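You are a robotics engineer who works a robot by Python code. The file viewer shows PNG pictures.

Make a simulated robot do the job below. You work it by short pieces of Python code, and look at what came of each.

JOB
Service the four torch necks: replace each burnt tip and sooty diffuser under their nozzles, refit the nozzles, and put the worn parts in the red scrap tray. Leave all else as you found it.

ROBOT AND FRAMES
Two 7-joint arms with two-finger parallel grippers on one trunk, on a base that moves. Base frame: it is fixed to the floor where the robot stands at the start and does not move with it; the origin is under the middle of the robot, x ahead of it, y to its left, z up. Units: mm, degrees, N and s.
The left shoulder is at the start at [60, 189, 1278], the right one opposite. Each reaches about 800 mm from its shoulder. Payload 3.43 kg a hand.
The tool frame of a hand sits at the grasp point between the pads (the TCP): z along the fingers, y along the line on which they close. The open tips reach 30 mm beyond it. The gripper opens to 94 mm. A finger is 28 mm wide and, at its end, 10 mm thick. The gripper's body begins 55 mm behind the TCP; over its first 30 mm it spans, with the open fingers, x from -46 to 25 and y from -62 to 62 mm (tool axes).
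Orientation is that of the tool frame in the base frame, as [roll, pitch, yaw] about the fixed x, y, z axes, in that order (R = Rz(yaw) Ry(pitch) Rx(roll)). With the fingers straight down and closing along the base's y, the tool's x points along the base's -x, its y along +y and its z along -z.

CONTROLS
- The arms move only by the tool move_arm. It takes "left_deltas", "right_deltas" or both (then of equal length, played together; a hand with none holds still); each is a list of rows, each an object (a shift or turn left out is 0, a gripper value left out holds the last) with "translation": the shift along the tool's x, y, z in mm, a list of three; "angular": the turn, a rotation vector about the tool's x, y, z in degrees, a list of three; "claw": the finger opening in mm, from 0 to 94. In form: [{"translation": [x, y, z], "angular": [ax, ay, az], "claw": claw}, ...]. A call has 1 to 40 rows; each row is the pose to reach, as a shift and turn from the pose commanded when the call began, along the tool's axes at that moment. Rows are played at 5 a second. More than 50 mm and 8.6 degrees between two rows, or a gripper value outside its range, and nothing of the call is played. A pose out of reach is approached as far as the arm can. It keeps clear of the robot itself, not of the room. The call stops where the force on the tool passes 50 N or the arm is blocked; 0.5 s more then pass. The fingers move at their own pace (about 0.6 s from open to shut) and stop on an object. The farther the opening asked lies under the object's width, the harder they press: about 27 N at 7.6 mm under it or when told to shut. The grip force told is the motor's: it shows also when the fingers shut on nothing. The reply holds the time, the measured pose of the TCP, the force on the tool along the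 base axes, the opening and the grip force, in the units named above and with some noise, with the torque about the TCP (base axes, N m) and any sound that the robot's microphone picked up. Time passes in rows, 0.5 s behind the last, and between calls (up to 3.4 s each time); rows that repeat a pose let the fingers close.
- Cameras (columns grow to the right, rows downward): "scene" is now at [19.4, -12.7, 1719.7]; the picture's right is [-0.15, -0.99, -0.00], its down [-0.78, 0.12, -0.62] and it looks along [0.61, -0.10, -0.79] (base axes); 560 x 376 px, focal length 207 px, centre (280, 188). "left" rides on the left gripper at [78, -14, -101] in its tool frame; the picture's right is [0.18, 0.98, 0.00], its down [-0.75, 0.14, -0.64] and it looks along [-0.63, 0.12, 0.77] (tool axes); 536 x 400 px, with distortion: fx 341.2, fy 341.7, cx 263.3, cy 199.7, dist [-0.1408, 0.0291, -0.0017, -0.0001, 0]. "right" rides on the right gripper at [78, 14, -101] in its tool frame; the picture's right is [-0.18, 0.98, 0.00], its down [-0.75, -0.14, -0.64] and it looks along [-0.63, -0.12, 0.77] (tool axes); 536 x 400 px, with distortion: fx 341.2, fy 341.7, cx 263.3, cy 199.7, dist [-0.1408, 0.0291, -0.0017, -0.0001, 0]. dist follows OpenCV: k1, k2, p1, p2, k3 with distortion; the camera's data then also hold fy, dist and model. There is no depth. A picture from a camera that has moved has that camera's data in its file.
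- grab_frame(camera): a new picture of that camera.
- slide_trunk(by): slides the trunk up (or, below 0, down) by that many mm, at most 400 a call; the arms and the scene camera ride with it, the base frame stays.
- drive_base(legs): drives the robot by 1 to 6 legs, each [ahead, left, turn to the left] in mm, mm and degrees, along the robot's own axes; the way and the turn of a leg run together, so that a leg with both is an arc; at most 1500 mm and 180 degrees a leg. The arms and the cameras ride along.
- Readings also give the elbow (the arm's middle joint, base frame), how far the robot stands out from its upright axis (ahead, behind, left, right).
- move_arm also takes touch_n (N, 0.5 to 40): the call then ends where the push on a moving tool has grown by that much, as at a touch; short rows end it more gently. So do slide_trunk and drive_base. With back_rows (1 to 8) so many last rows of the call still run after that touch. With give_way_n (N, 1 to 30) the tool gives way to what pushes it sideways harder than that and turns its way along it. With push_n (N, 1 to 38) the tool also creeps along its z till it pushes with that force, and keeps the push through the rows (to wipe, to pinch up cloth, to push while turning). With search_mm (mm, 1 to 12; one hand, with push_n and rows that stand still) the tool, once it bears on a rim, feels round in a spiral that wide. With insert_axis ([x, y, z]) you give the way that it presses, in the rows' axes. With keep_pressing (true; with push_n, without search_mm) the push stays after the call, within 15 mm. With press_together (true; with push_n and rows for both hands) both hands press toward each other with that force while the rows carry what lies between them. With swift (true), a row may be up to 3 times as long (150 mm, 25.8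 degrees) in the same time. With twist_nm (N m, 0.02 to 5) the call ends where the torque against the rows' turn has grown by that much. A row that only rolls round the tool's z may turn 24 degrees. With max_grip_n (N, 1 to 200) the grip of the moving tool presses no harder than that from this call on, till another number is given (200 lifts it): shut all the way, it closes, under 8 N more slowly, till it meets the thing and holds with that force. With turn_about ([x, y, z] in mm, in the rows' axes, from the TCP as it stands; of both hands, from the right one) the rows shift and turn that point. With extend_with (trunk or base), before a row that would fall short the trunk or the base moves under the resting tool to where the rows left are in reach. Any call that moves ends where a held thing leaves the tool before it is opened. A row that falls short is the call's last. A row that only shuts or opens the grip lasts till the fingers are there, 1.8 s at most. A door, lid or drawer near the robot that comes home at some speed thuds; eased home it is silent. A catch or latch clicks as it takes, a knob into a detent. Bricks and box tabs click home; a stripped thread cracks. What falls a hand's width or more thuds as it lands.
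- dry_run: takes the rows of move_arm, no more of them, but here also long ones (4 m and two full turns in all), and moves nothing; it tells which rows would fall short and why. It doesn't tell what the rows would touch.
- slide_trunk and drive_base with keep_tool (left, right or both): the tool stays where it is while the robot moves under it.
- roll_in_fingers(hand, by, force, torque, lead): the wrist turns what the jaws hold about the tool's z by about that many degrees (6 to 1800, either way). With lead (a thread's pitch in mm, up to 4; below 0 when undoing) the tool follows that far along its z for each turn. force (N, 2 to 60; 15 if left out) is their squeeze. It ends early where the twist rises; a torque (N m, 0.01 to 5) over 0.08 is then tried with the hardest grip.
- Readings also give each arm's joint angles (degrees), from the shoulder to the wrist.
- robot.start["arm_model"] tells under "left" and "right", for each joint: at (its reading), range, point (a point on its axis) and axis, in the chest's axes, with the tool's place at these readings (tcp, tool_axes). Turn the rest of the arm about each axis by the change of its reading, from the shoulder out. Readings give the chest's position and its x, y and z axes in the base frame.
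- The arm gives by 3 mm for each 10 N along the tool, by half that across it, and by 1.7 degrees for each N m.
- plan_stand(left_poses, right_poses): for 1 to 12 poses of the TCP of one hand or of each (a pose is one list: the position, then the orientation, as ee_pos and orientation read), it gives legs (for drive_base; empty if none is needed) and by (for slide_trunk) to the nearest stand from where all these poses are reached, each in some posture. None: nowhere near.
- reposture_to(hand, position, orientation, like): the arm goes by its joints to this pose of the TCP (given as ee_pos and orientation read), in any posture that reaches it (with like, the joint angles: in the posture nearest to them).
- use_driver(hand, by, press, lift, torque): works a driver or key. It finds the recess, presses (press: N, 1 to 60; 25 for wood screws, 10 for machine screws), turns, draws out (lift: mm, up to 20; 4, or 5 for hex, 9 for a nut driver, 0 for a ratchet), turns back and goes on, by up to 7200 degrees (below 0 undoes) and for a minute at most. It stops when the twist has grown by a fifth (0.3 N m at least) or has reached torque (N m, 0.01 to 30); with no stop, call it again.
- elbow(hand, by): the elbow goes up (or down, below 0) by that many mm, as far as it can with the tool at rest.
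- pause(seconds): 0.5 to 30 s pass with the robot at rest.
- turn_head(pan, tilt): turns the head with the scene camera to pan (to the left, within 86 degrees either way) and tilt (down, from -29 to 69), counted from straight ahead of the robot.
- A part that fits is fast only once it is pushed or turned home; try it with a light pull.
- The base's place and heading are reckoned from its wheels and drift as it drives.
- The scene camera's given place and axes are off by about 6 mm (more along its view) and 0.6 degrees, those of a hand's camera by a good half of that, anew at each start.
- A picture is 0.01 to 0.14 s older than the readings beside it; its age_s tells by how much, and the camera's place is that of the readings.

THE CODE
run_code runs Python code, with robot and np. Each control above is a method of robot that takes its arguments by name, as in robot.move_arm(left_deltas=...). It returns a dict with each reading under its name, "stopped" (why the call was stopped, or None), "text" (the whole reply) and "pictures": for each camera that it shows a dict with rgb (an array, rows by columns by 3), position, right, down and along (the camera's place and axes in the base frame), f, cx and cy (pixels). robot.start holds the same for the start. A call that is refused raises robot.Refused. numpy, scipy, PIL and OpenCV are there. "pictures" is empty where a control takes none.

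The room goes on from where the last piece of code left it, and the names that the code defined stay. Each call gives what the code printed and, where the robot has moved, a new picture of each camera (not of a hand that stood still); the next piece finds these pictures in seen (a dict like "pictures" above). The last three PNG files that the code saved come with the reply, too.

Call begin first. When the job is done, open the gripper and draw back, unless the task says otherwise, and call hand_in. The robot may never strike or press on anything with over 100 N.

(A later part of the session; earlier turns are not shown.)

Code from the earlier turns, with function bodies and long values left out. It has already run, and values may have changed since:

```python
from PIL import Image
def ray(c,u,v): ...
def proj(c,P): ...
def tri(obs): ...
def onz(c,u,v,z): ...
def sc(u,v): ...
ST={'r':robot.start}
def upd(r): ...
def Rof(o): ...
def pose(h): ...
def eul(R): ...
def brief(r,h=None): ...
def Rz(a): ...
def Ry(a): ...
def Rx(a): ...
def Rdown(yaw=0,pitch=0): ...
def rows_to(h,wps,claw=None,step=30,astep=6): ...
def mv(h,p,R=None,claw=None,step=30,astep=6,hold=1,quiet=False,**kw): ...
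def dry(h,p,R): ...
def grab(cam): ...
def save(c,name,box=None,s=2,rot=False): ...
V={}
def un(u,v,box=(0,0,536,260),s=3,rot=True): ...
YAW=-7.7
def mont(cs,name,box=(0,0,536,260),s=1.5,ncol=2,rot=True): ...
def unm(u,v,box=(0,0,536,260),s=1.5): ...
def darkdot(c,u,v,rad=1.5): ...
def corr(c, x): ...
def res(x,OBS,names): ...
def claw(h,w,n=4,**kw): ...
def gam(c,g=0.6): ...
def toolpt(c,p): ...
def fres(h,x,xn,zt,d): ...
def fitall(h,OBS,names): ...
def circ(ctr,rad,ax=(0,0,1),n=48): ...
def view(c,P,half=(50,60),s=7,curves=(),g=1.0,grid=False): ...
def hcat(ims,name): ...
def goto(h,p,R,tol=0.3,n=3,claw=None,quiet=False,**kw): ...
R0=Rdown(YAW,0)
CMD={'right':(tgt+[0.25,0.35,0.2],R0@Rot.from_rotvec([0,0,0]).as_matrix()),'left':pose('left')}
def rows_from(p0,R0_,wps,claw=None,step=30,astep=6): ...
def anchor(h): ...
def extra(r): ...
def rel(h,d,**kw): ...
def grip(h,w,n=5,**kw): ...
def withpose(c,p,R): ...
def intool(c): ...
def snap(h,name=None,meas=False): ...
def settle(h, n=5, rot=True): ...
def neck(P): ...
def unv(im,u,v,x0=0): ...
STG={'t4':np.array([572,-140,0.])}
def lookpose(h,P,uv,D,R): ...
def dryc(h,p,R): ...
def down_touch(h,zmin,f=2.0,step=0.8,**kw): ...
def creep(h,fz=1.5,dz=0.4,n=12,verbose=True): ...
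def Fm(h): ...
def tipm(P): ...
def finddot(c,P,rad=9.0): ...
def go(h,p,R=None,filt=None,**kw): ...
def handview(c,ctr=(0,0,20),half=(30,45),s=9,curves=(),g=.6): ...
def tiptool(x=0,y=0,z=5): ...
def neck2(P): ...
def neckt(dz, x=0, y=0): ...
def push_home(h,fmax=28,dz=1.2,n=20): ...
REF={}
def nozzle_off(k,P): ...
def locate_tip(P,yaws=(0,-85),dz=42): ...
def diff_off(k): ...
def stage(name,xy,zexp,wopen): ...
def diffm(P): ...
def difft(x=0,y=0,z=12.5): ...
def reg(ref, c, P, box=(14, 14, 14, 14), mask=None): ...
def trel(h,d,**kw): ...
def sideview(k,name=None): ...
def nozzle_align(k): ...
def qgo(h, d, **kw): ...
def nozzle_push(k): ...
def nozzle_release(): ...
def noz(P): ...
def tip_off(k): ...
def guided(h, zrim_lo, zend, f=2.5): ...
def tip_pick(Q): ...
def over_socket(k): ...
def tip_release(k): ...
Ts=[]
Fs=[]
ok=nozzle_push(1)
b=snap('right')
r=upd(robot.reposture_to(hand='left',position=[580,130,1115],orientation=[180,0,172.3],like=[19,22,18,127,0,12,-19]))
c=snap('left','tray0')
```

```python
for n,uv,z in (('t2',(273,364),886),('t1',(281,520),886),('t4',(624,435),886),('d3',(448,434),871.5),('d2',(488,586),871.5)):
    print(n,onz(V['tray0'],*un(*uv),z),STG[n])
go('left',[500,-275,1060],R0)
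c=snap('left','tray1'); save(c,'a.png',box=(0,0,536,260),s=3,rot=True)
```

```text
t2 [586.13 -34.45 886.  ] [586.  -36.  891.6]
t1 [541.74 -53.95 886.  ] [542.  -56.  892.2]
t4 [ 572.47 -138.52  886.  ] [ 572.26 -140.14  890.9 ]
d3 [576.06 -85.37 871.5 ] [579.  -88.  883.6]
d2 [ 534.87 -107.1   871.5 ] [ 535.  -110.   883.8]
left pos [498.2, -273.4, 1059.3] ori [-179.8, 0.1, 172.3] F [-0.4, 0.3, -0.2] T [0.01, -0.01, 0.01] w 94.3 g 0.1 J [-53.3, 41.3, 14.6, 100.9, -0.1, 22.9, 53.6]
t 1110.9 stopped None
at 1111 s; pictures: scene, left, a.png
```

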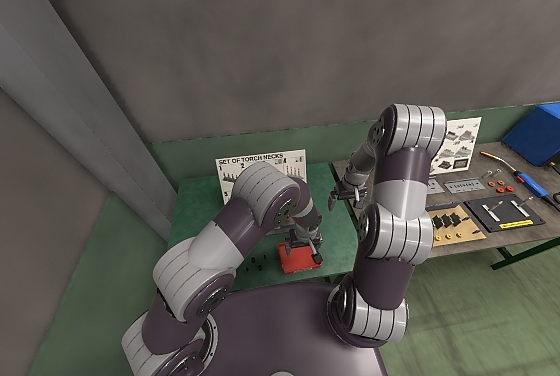

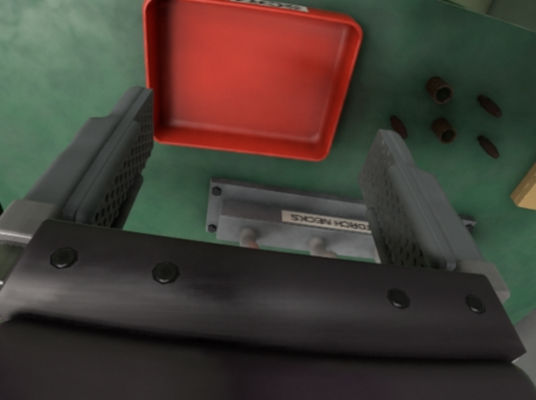

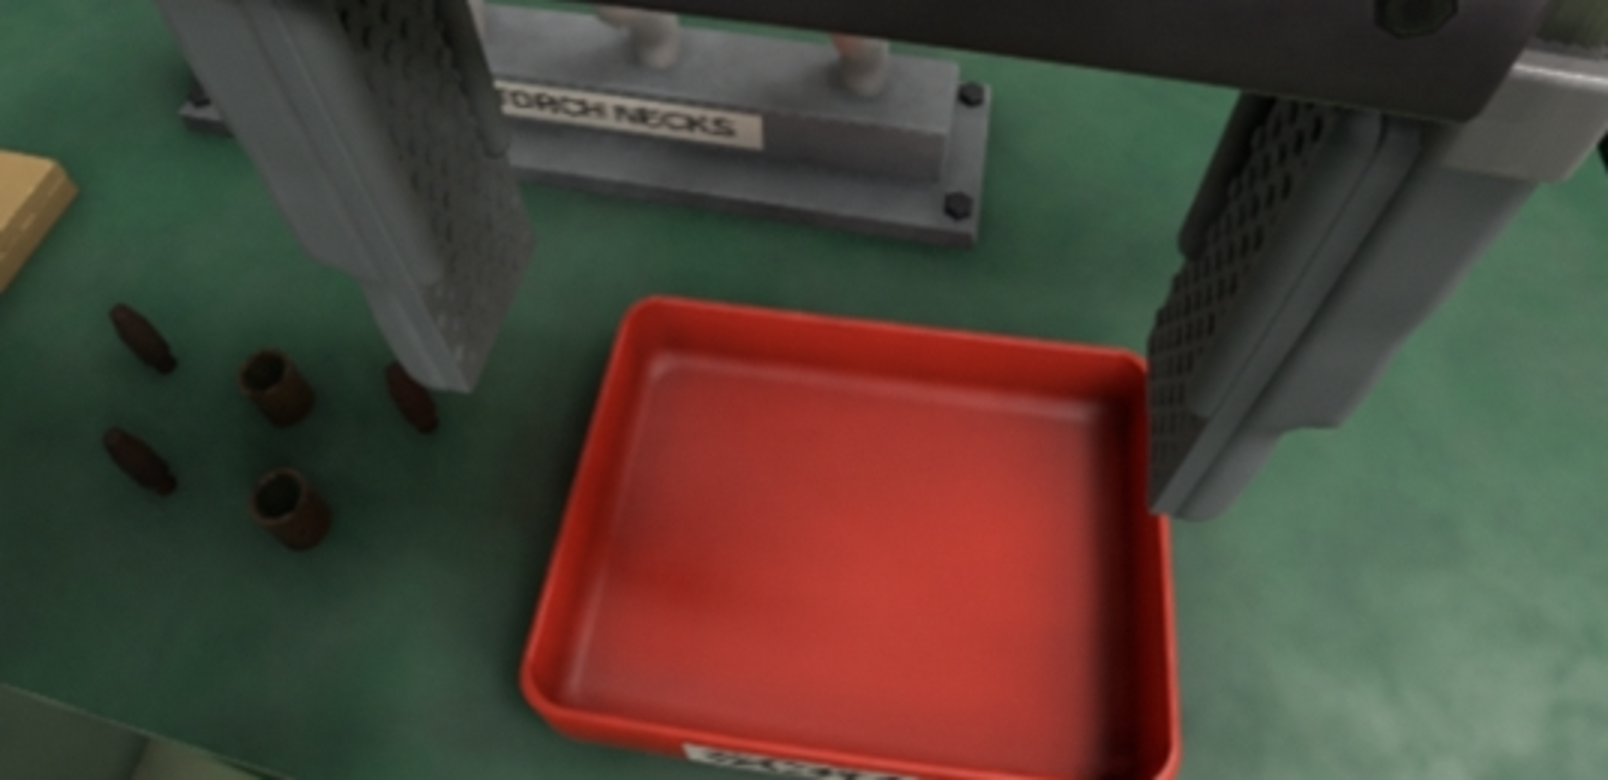

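```python
BL,e=tri([(V['tray0'],*un(897,345)),(V['tray1'],*un(637,300))]); print(BL,e)
zr=BL[2]
cor=[onz(V['tray1'],*un(*uv),zr) for uv in ((632,294),(1150,352),(1180,792),(515,700))]; print(np.array(cor))
TC=np.mean(cor,0); TY=(cor[0]-cor[1]+cor[3]-cor[2]); TY/=np.linalg.norm(TY); TX=np.cross(TY,[0,0,1]); print(TC,TY)
V['Stt4']=V['St4']
def scrap(name,off,dzref=50):
    h='left'; P=STG[name]; tip=name[0]=='t'; wo=26 if tip else 30
    go(h,[P[0],P[1],975],R0,claw=wo,quiet=True)
    go(h,P+[0,0,dzref],R0,quiet=True,filt=False)
    a=snap(h); q=reg(V['St'+name],a,np.array([0,0,dzref+22.]),(14,14,22,22) if tip else (22,22,26,26))
    if np.linalg.norm(q)>5: return False
    p=CMD[h][0]+R0@q; p[2]=P[2]
    go(h,[p[0],p[1],CMD[h][0][2]],R0,quiet=True,filt=False)
    r=go(h,p,R0,step=5,touch_n=3,quiet=True,filt=False)
    if r['stopped']: return False
    grip(h,0,n=8,max_grip_n=20 if tip else 14); w=ST['r'][h+'_width']
    if not (7<w<12 if tip else 14<w<21): return False
    go(h,[p[0],p[1],975],R0,step=15,quiet=True,filt=False)
    d=TC+off[0]*TX+off[1]*TY
    go(h,[d[0],d[1],975],R0,quiet=True)
    r=go(h,[d[0],d[1],P[2]+12],R0,step=8,touch_n=3,quiet=True,filt=False)
    if r['stopped']: return False
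    r=down_touch(h,P[2]-4,f=2.0,step=0.6)
    if not r['stopped']: return False
    creep(h,fz=0.6,dz=0.3,n=5,verbose=False); print(name,'set at',CMD[h][0],Fm(h))
    grip(h,w+5,n=4); grip(h,w+10,n=2)
    p=CMD[h][0].copy(); p[2]=975
    go(h,p,R0,step=10,quiet=True,filt=False)
    return True
go('left',[540,-170,1000],R0,claw=26)
print(scrap('t4',(20,-36),45))
```

```text
[ 606.51 -209.48  881.19] [0.1, 0.1]
[[ 608.57 -207.45  881.19]
 [ 595.04 -374.41  881.19]
 [ 467.76 -365.57  881.19]
 [ 481.4  -197.16  881.19]]
[ 538.19 -286.15  881.19] [0.08 1.   0.  ]
left pos [539.6, -170.2, 1000.0] ori [-179.9, -0.1, 172.3] F [0.1, -0.3, 0.0] T [0.04, 0.03, -0.01] w 26.3 g 0.1 J [-38.4, 43.1, 23.2, 107.0, 0.9, 6.6, 37.8]
t 1113.6 stopped None
reg px [-2.75  0.88] score 0.994 tool shift [-0.75 -1.31  0.  ]
left pos [573.7, -142.1, 892.2] ori [-179.9, 0.0, 172.3] F [-0.4, 0.2, 0.8] T [0.04, 0.0, 0.0] w 10.0 g 15.8 J [-31.1, 62.2, 25.4, 91.2, 2.9, 1.0, 28.4]
t 1121.8 stopped None
left pos [556.0, -323.4, 896.4] ori [-180.0, 0.0, 172.3] F [-0.1, 0.2, 1.0] T [0.02, 0.01, 0.0] w 10.0 g 16.0 J [-50.0, 76.6, 12.0, 64.8, 0.0, 26.5, 50.2]
t 1132.5 stopped stopped in row 15 (left hand): the force on the tool changed by as much as was asked; the commanded pose now lies on the row's line, as far along as the tool got
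  >> ["stopped in row 15 (left hand): the force on the tool changed by as much as was asked; the commanded pose now lies on the row's line, as far along as the tool got"]
t4 set at [ 555.22 -323.64  895.8 ] [-0.42  0.05  2.63]
left pos [556.2, -323.7, 897.1] ori [179.9, -0.2, 172.2] F [-0.5, 0.1, -0.9] T [0.01, -0.04, -0.02] w 15.2 g 0.0 J [-50.0, 76.6, 11.9, 64.7, 0.1, 26.8, 50.1]
t 1135.9 stopped None
left pos [556.2, -323.3, 895.7] ori [179.9, -0.2, 172.2] F [0.2, 0.8, -0.1] T [0.04, -0.01, 0.0] w 20.0 g 0.0 J [-50.0, 76.9, 11.8, 64.5, 0.2, 26.9, 50.1]
t 1136.7 stopped None
True
at 1139 s; pictures: scene, left
```

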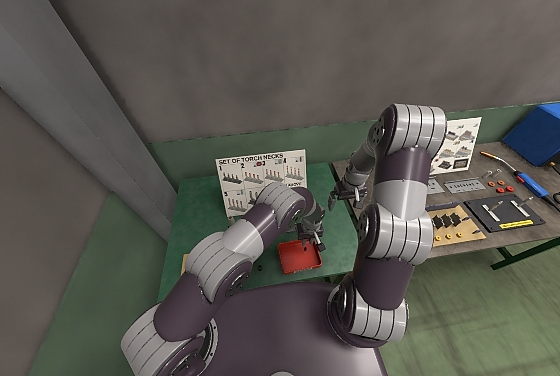

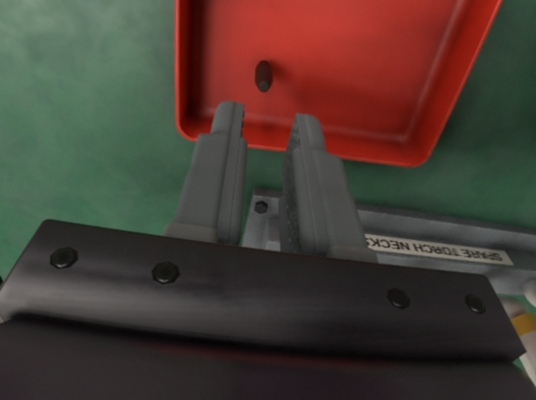

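```python
for name,off in (('t2',(20,2)),('t1',(20,40)),('d3',(-20,-24)),('d2',(-20,24))):
    ok=scrap(name,off); print(name,ok)
    if not ok: break
if ok:
    go('left',[505,-280,1030],R0,claw=94)
    c=snap('left','tray2'); save(c,'a.png',box=(0,0,536,260),s=3,rot=True)
```

```text
reg px [1.88 0.62] score 0.989 tool shift [-0.16  1.04  0.  ]
left pos [586.6, -35.2, 890.7] ori [-180.0, -0.1, 172.1] F [0.0, 1.0, 0.7] T [-0.02, 0.01, 0.03] w 9.7 g 16.5 J [-13.3, 59.2, 30.5, 97.0, -0.3, -6.6, 13.8]
t 1148.7 stopped None
left pos [559.7, -286.7, 895.0] ori [-180.0, -0.1, 172.1] F [-0.1, -0.6, 0.8] T [0.02, 0.01, -0.02] w 9.7 g 15.9 J [-47.1, 72.6, 14.8, 72.1, 0.3, 20.5, 47.0]
t 1160.6 stopped stopped in row 19 (left hand): the force on the tool changed by as much as was asked; the commanded pose now lies on the row's line, as far along as the tool got
  >> ["stopped in row 19 (left hand): the force on the tool changed by as much as was asked; the commanded pose now lies on the row's line, as far along as the tool got"]
t2 set at [ 558.29 -285.77  894.1 ] [-0.26 -0.01  2.38]
left pos [558.8, -286.3, 894.1] ori [179.9, -0.2, 172.1] F [-0.2, 0.3, -1.0] T [-0.01, 0.02, 0.03] w 14.7 g 0.1 J [-47.1, 72.8, 14.8, 71.9, 0.3, 20.6, 46.9]
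t 1165.0 stopped None
left pos [558.7, -286.1, 894.2] ori [179.9, 0.2, 172.1] F [-0.2, -0.5, 0.1] T [0.02, 0.02, 0.0] w 19.6 g 0.1 J [-47.2, 72.6, 15.0, 72.2, -0.5, 20.0, 47.8]
t 1165.8 stopped None
t2 True
reg px [0.62 1.62] score 0.991 tool shift [-0.84  0.5   0.  ]
left pos [543.6, -57.1, 892.4] ori [180.0, 0.0, 172.1] F [0.6, 0.0, -0.9] T [-0.02, -0.03, 0.0] w 10.1 g 16.8 J [-21.2, 58.4, 32.5, 101.9, 0.5, -12.9, 20.8]
t 1177.9 stopped None
left pos [561.0, -248.4, 896.3] ori [180.0, -0.2, 172.1] F [0.2, 0.2, 0.2] T [0.0, -0.02, -0.01] w 10.1 g 17.0 J [-43.8, 68.4, 18.6, 78.9, 0.6, 14.1, 43.4]
t 1189.1 stopped stopped in row 16 (left hand): the force on the tool changed by as much as was asked; the commanded pose now lies on the row's line, as far along as the tool got
  >> ["stopped in row 16 (left hand): the force on the tool changed by as much as was asked; the commanded pose now lies on the row's line, as far along as the tool got"]
t1 set at [ 561.36 -247.89  894.8 ] [-0.06  0.1   2.37]
left pos [562.3, -247.5, 895.9] ori [180.0, -0.2, 172.1] F [0.0, 0.5, 0.3] T [0.02, 0.0, 0.02] w 14.9 g 0.1 J [-43.6, 68.7, 18.5, 78.5, 0.6, 14.4, 43.2]
t 1195.7 stopped None
left pos [561.9, -247.9, 896.2] ori [-180.0, 0.1, 172.0] F [0.2, 0.0, -0.4] T [-0.02, 0.03, -0.01] w 19.9 g 0.0 J [-43.9, 68.5, 18.7, 78.8, -0.6, 13.8, 44.6]
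t 1196.5 stopped None
t1 True
reg px [ 2.25 -1.5 ] score 0.981 tool shift [1.05 1.01 0.  ]
left pos [579.0, -86.3, 883.5] ori [179.8, -0.2, 172.1] F [0.7, -0.1, -0.2] T [0.0, -0.01, -0.01] w 17.9 g 12.7 J [-22.8, 62.7, 29.4, 91.9, 1.7, -4.0, 21.2]
t 1207.8 stopped None
left pos [517.2, -308.8, 886.8] ori [179.9, 0.0, 172.0] F [-0.4, -0.1, 0.4] T [-0.01, 0.02, -0.02] w 17.9 g 13.0 J [-53.4, 71.8, 21.3, 66.3, -0.2, 20.5, 53.7]
t 1219.5 stopped stopped in row 16 (left hand): the force on the tool changed by as much as was asked; the commanded pose now lies on the row's line, as far along as the tool got
  >> ["stopped in row 16 (left hand): the force on the tool changed by as much as was asked; the commanded pose now lies on the row's line, as far along as the tool got"]
d3 set at [ 516.32 -308.45  885.6 ] [-0.58 -0.09  2.47]
left pos [517.5, -309.8, 886.2] ori [179.9, 0.0, 172.0] F [-0.1, 0.0, 0.0] T [0.01, 0.01, 0.02] w 22.7 g 0.0 J [-53.4, 72.1, 21.2, 66.1, -0.2, 20.5, 53.6]
t 1225.0 stopped None
left pos [517.6, -309.6, 886.2] ori [179.9, -0.1, 172.0] F [0.4, 0.2, 0.4] T [-0.03, -0.03, 0.01] w 27.4 g 0.1 J [-53.3, 72.1, 21.2, 66.1, -0.1, 20.7, 53.5]
t 1225.8 stopped None
d3 True
reg px [ 0.75 -3.75] score 0.99 tool shift [ 2.14 -0.01  0.  ]
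left pos [533.1, -110.4, 884.7] ori [179.8, 0.0, 172.0] F [-0.3, 0.6, 0.2] T [0.02, -0.01, -0.03] w 17.5 g 12.7 J [-31.5, 58.8, 35.7, 93.2, 1.3, -7.6, 30.2]
t 1237.7 stopped None
left pos [519.0, -259.5, 888.1] ori [179.8, 0.0, 172.0] F [1.2, 0.4, 0.4] T [0.01, 0.02, 0.0] w 17.5 g 12.5 J [-49.7, 66.7, 24.8, 76.6, -0.6, 12.0, 50.3]
t 1248.7 stopped stopped in row 15 (left hand): the force on the tool changed by as much as was asked; the commanded pose now lies on the row's line, as far along as the tool got
  >> ["stopped in row 15 (left hand): the force on the tool changed by as much as was asked; the commanded pose now lies on the row's line, as far along as the tool got"]
d2 set at [ 520.2  -260.61  887.8 ] [0.3  0.89 2.52]
left pos [518.3, -259.7, 888.0] ori [179.7, 0.0, 172.1] F [0.0, 0.0, 0.6] T [0.04, -0.01, -0.01] w 22.4 g 0.1 J [-49.7, 66.9, 24.7, 76.3, -0.8, 12.1, 50.5]
t 1250.9 stopped None
left pos [517.8, -259.8, 888.2] ori [179.6, 0.4, 172.1] F [-0.1, -0.1, 0.5] T [-0.01, 0.0, -0.01] w 27.9 g 0.2 J [-50.0, 66.7, 24.9, 76.5, -2.4, 11.7, 52.4]
t 1251.7 stopped None
d2 True
left pos [502.6, -277.7, 1030.9] ori [-179.8, 0.3, 172.1] F [0.5, -0.1, -0.3] T [-0.01, -0.03, -0.03] w 94.1 g 0.1 J [-53.1, 43.0, 23.5, 92.0, -0.4, 21.1, 53.6]
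t 1255.2 stopped None
at 1256 s; pictures: scene, left, a.png
```

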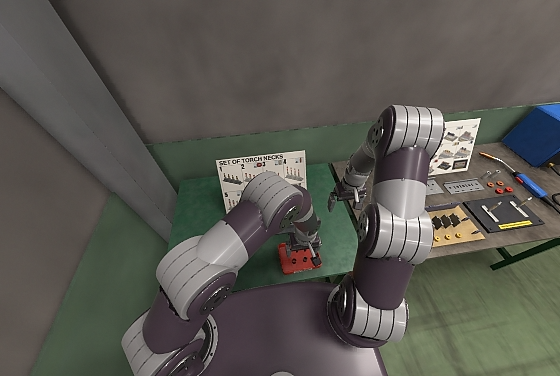

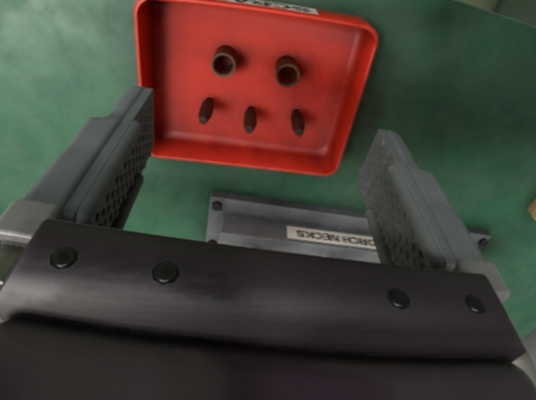

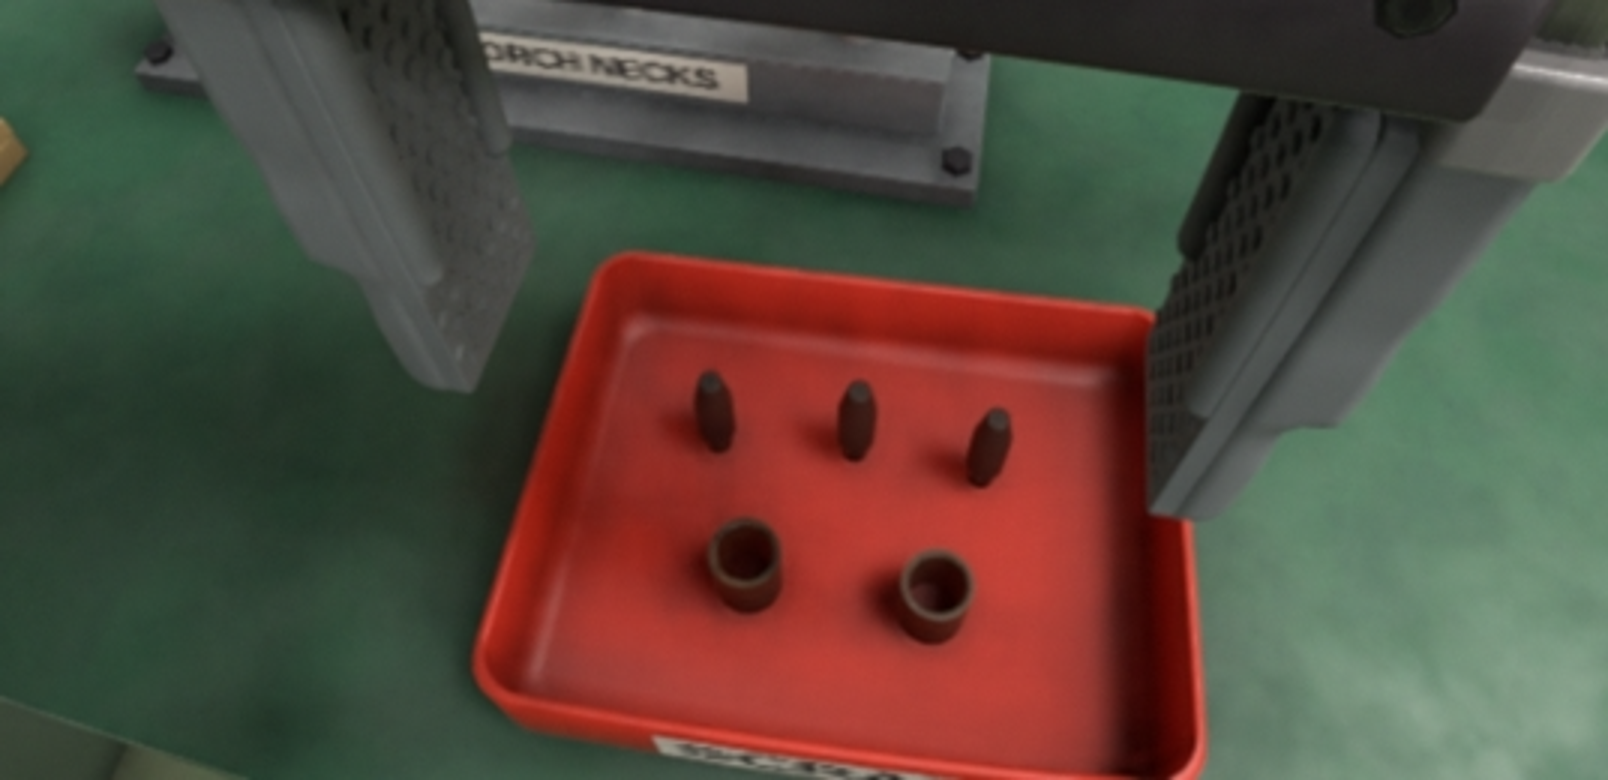

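```python
go('left',[520,-200,1130],R0)
go('left',[560,140,1170],R0)
go('right',[620,-160,1150],R0)
a=snap('right')
R=Rdown(YAW,22); p=np.array([560,-150,1040.])
print(dryc('right',p,R))
go('right',[575,-150,1120],R0,quiet=True)
go('right',p,R,touch_n=8)
b=snap('right')
save(a,'a.png',box=(0,0,536,260),s=3,rot=True); save(b,'b.png',box=(0,0,536,260),s=3,rot=True)
```

```text
left pos [518.2, -198.5, 1129.9] ori [-179.8, 0.3, 172.1] F [-0.6, -0.1, 0.7] T [0.0, 0.01, 0.03] w 94.1 g 0.1 J [-44.3, 21.0, 23.5, 110.1, -0.1, 25.0, 44.5]
t 1257.3 stopped None
left pos [560.5, 140.9, 1171.2] ori [180.0, 0.2, 172.0] F [-0.1, -0.1, -0.4] T [-0.02, -0.02, 0.02] w 94.1 g 0.0 J [23.1, 3.8, 24.9, 127.1, 0.3, 23.9, -23.4]
t 1260.3 stopped None
right pos [617.4, -158.1, 1149.1] ori [-180.0, 0.0, 172.7] F [0.1, 0.8, 0.0] T [-0.03, 0.03, -0.02] w 94.0 g 0.0 J [-29.2, 32.0, 7.5, 107.8, -0.3, 32.6, 28.7]
t 1263.8 stopped None
every row is in reach
right pos [560.2, -152.9, 1040.6] ori [179.9, 22.3, 172.5] F [-0.7, 0.4, -0.3] T [0.01, 0.01, -0.02] w 94.0 g 0.1 J [-42.6, -3.3, 85.0, 79.1, -81.7, 14.8, 121.3]
t 1269.3 stopped None
at 1270 s; pictures: scene, right, left, a.png, b.png
```

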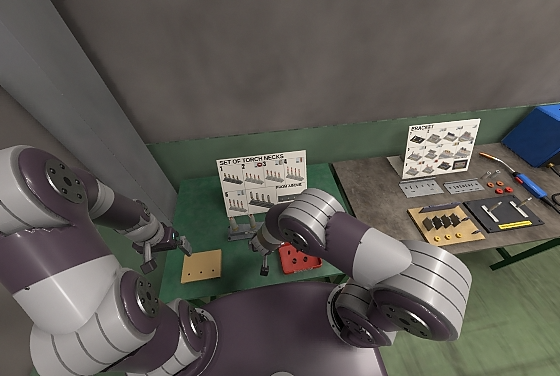

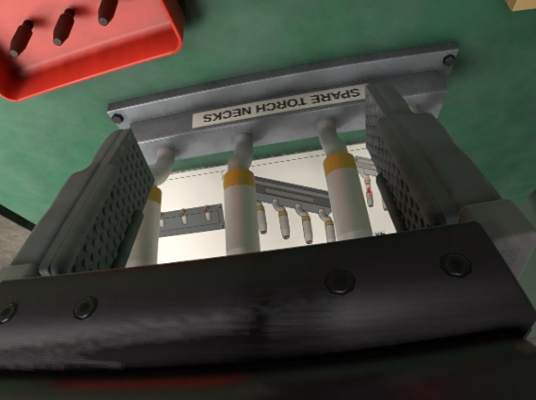

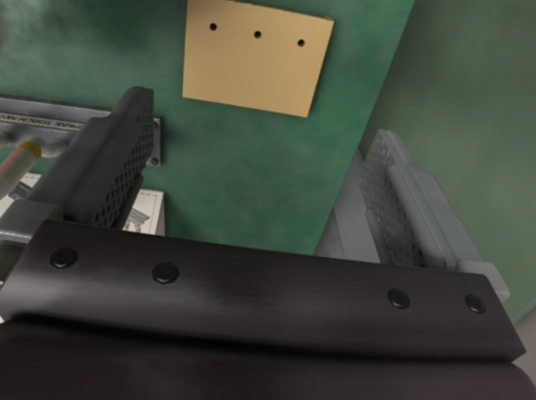

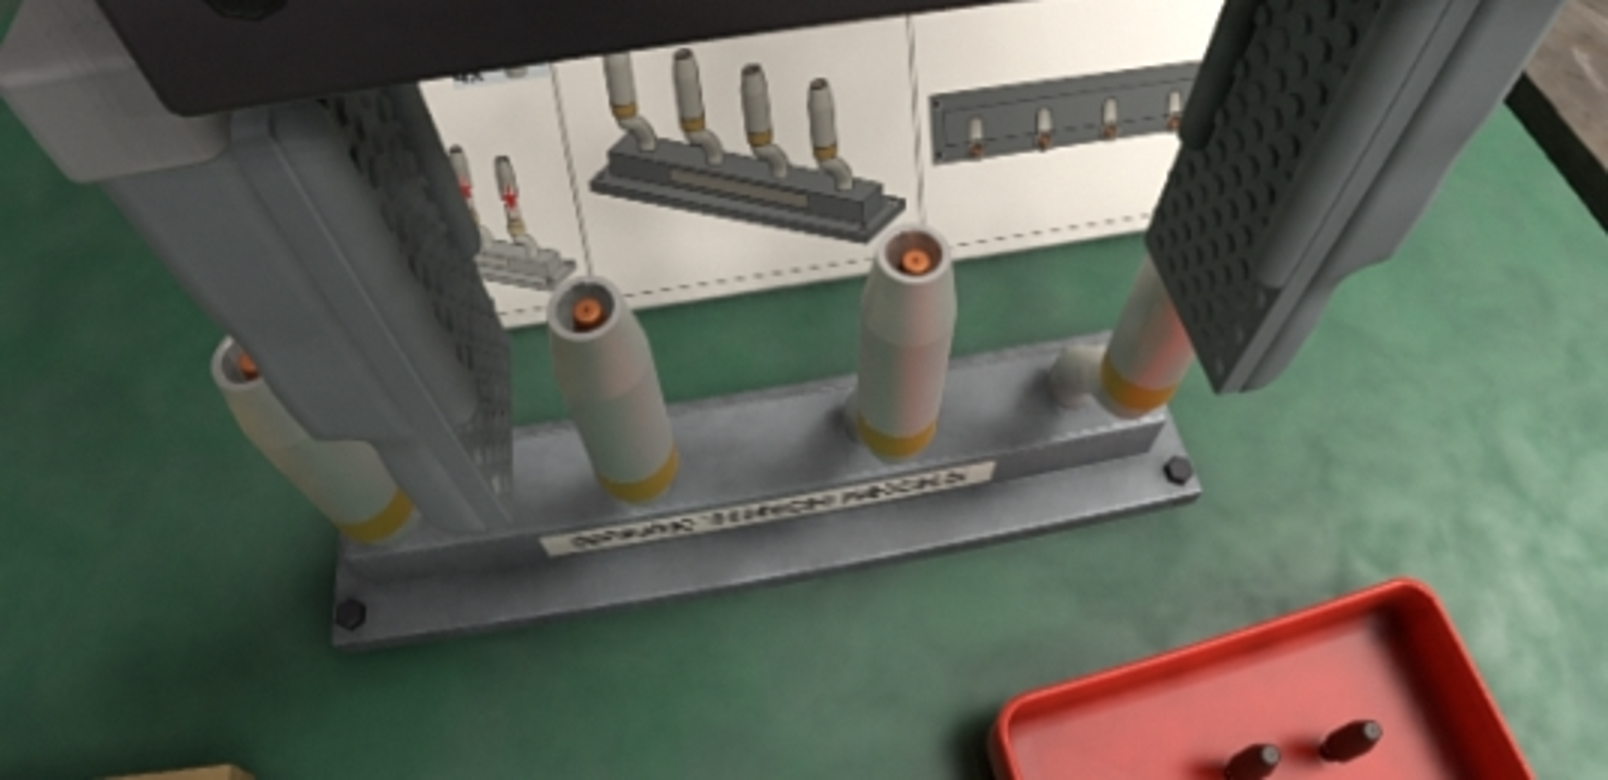

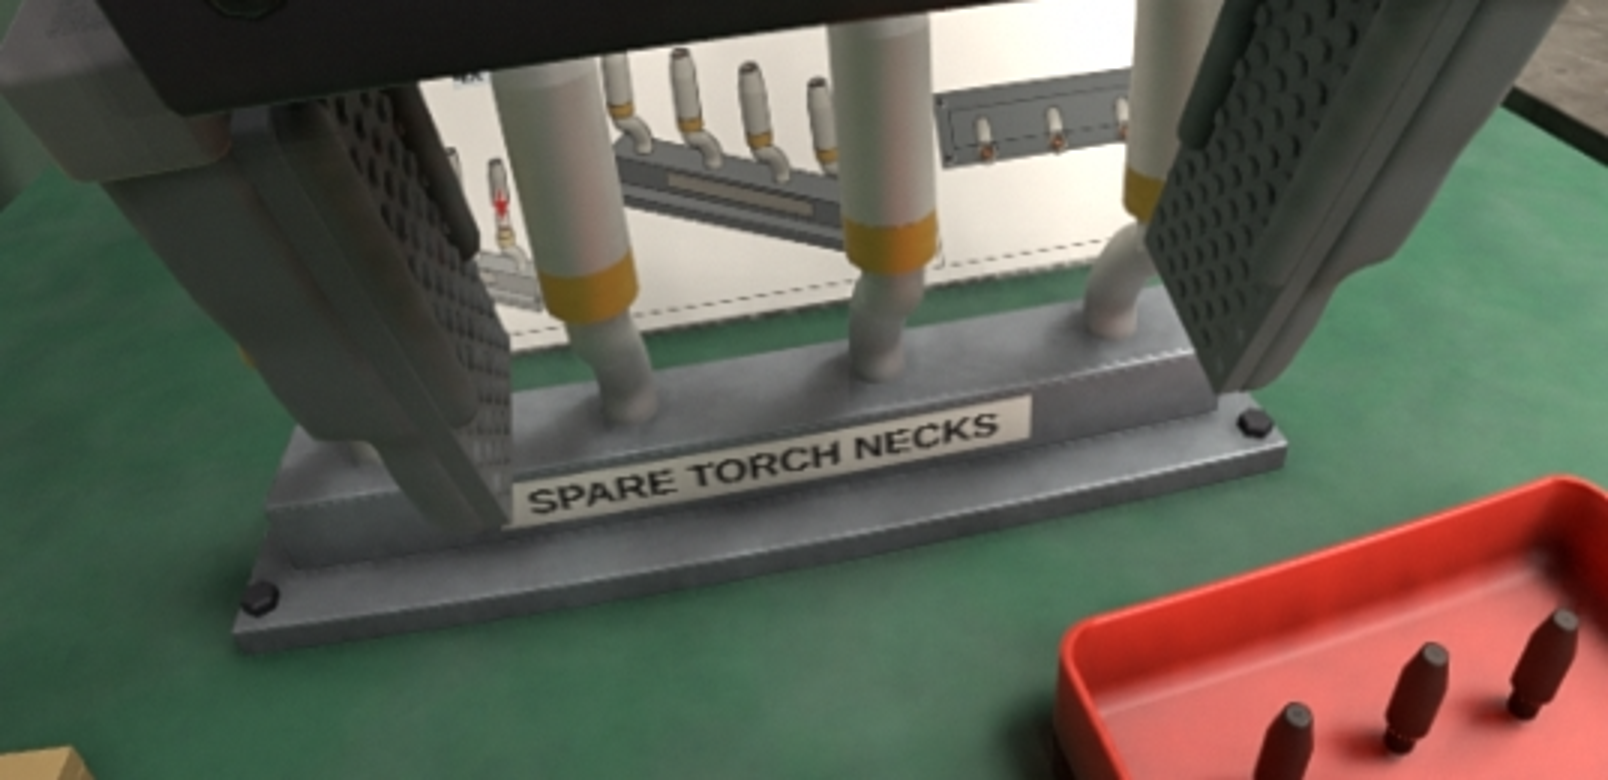

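```python
go('right',[575,-160,1130],R0,touch_n=10)
go('right',[545,-400,1200],R0,claw=94)
go('left',[560,140,1200],R0,claw=94)
r=upd(robot.pause(seconds=2)); brief(r)
c=grab('scene')
Image.fromarray(c['rgb'][140:310,160:360]).resize((1400,1190),Image.LANCZOS).save('a.png')
```

```text
right pos [574.4, -159.0, 1129.9] ori [-179.9, 0.0, 172.8] F [-0.2, -0.2, -0.5] T [-0.01, -0.01, -0.03] w 94.0 g 0.1 J [-31.7, 36.8, -4.7, 124.6, -0.1, 23.2, 31.1]
t 1274.0 stopped None
right pos [546.7, -400.2, 1197.7] ori [-179.9, -0.1, 172.8] F [-0.1, 0.4, -0.6] T [-0.02, -0.01, -0.02] w 94.0 g 0.1 J [11.1, 21.5, -4.9, 132.0, -0.2, 31.3, -11.8]
t 1277.1 stopped None
left pos [560.7, 141.3, 1199.6] ori [180.0, 0.2, 172.0] F [0.3, -0.4, -0.4] T [0.04, 0.01, 0.0] w 94.1 g 0.1 J [22.8, 1.6, 19.1, 129.1, 0.1, 29.9, -22.8]
t 1278.7 stopped None
left pos [560.8, 141.4, 1199.9] ori [180.0, 0.2, 172.0] F [-0.3, 0.2, -0.2] T [0.01, 0.01, 0.03] w 94.1 g 0.1 J [22.8, 1.6, 19.1, 129.0, 0.1, 29.9, -22.9]
right pos [546.6, -400.3, 1197.7] ori [-179.9, -0.1, 172.8] F [-0.3, 0.1, 0.8] T [0.01, -0.04, 0.04] w 94.0 g 0.0 J [11.1, 21.5, -4.9, 132.0, -0.2, 31.3, -11.8]
t 1280.7 stopped None
at 1281 s; pictures: scene, right, left, a.png
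```

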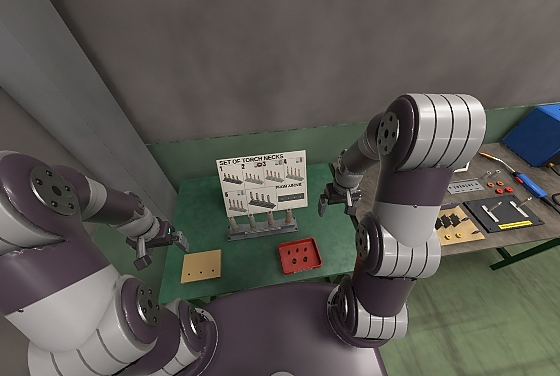

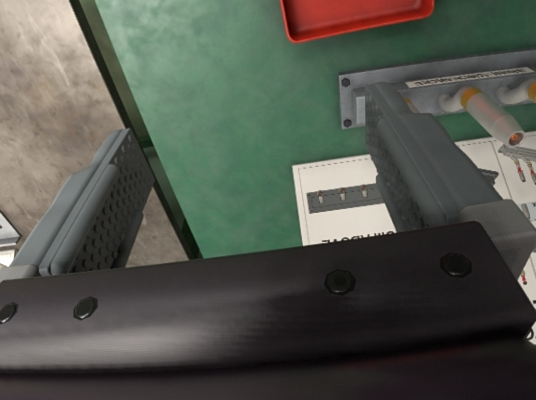

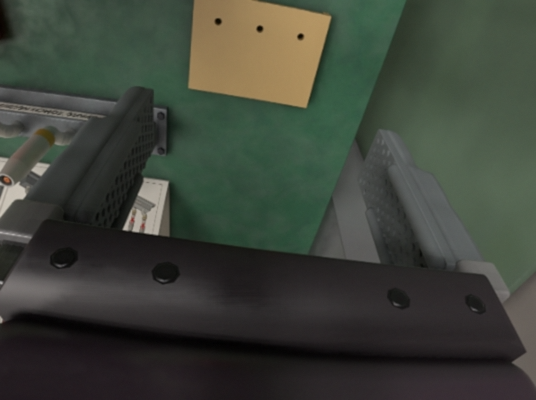

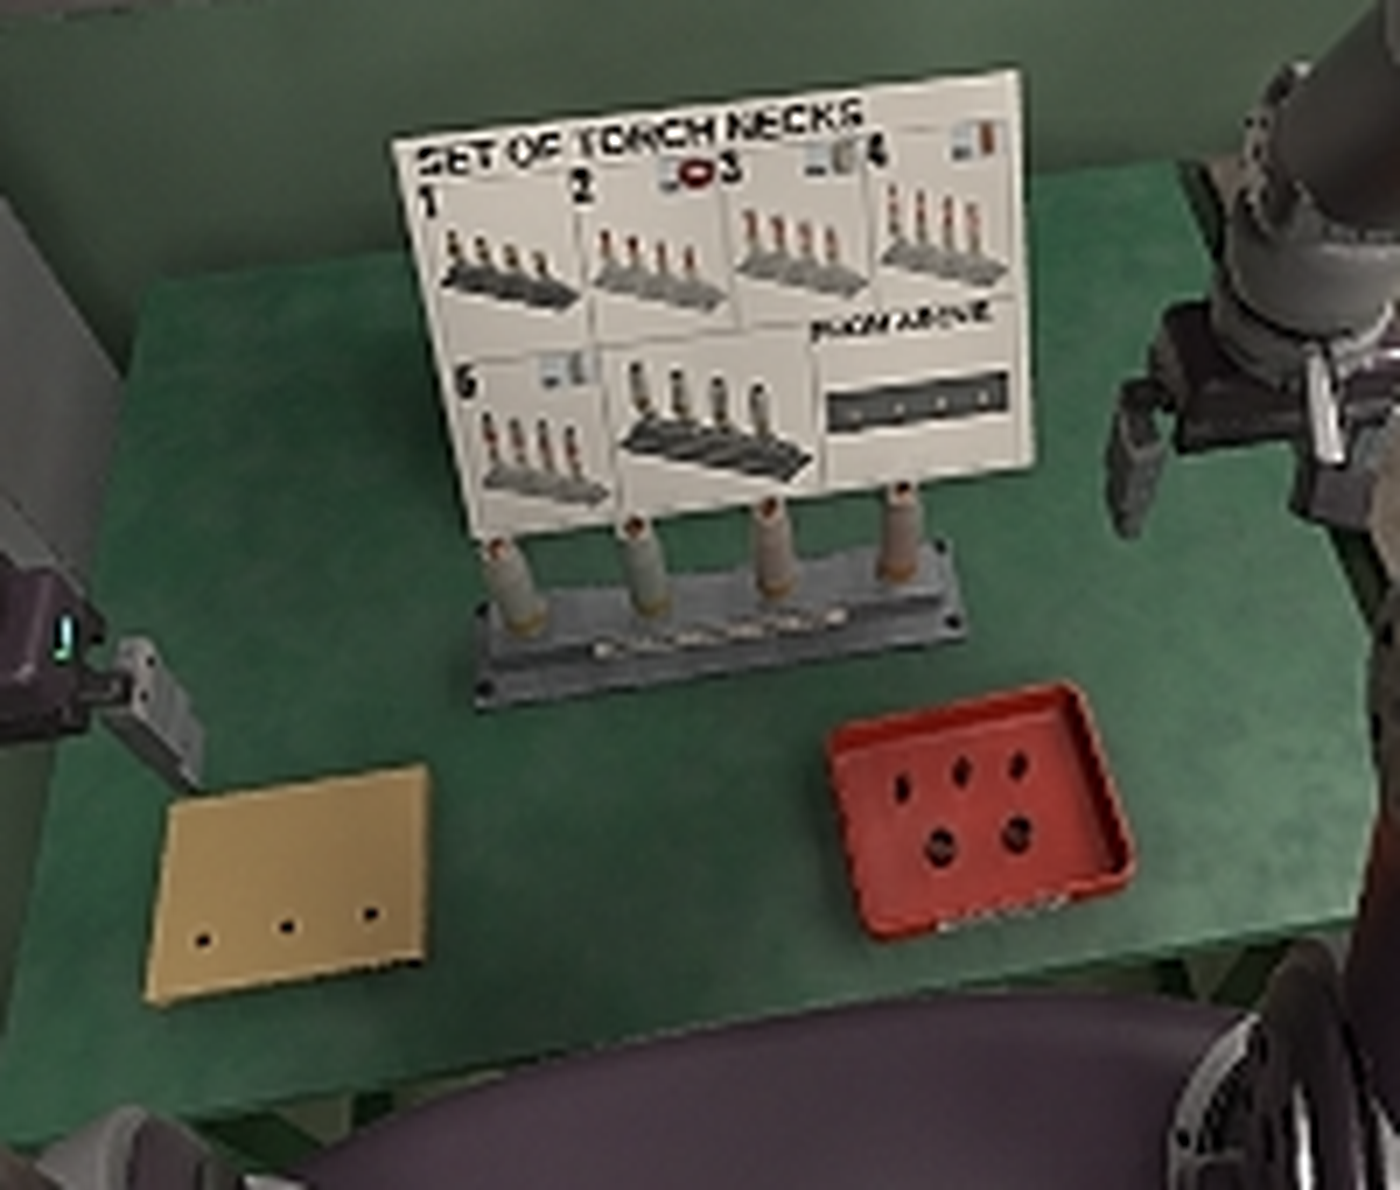

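Request:
hand_in()

```text
Handed in.
```

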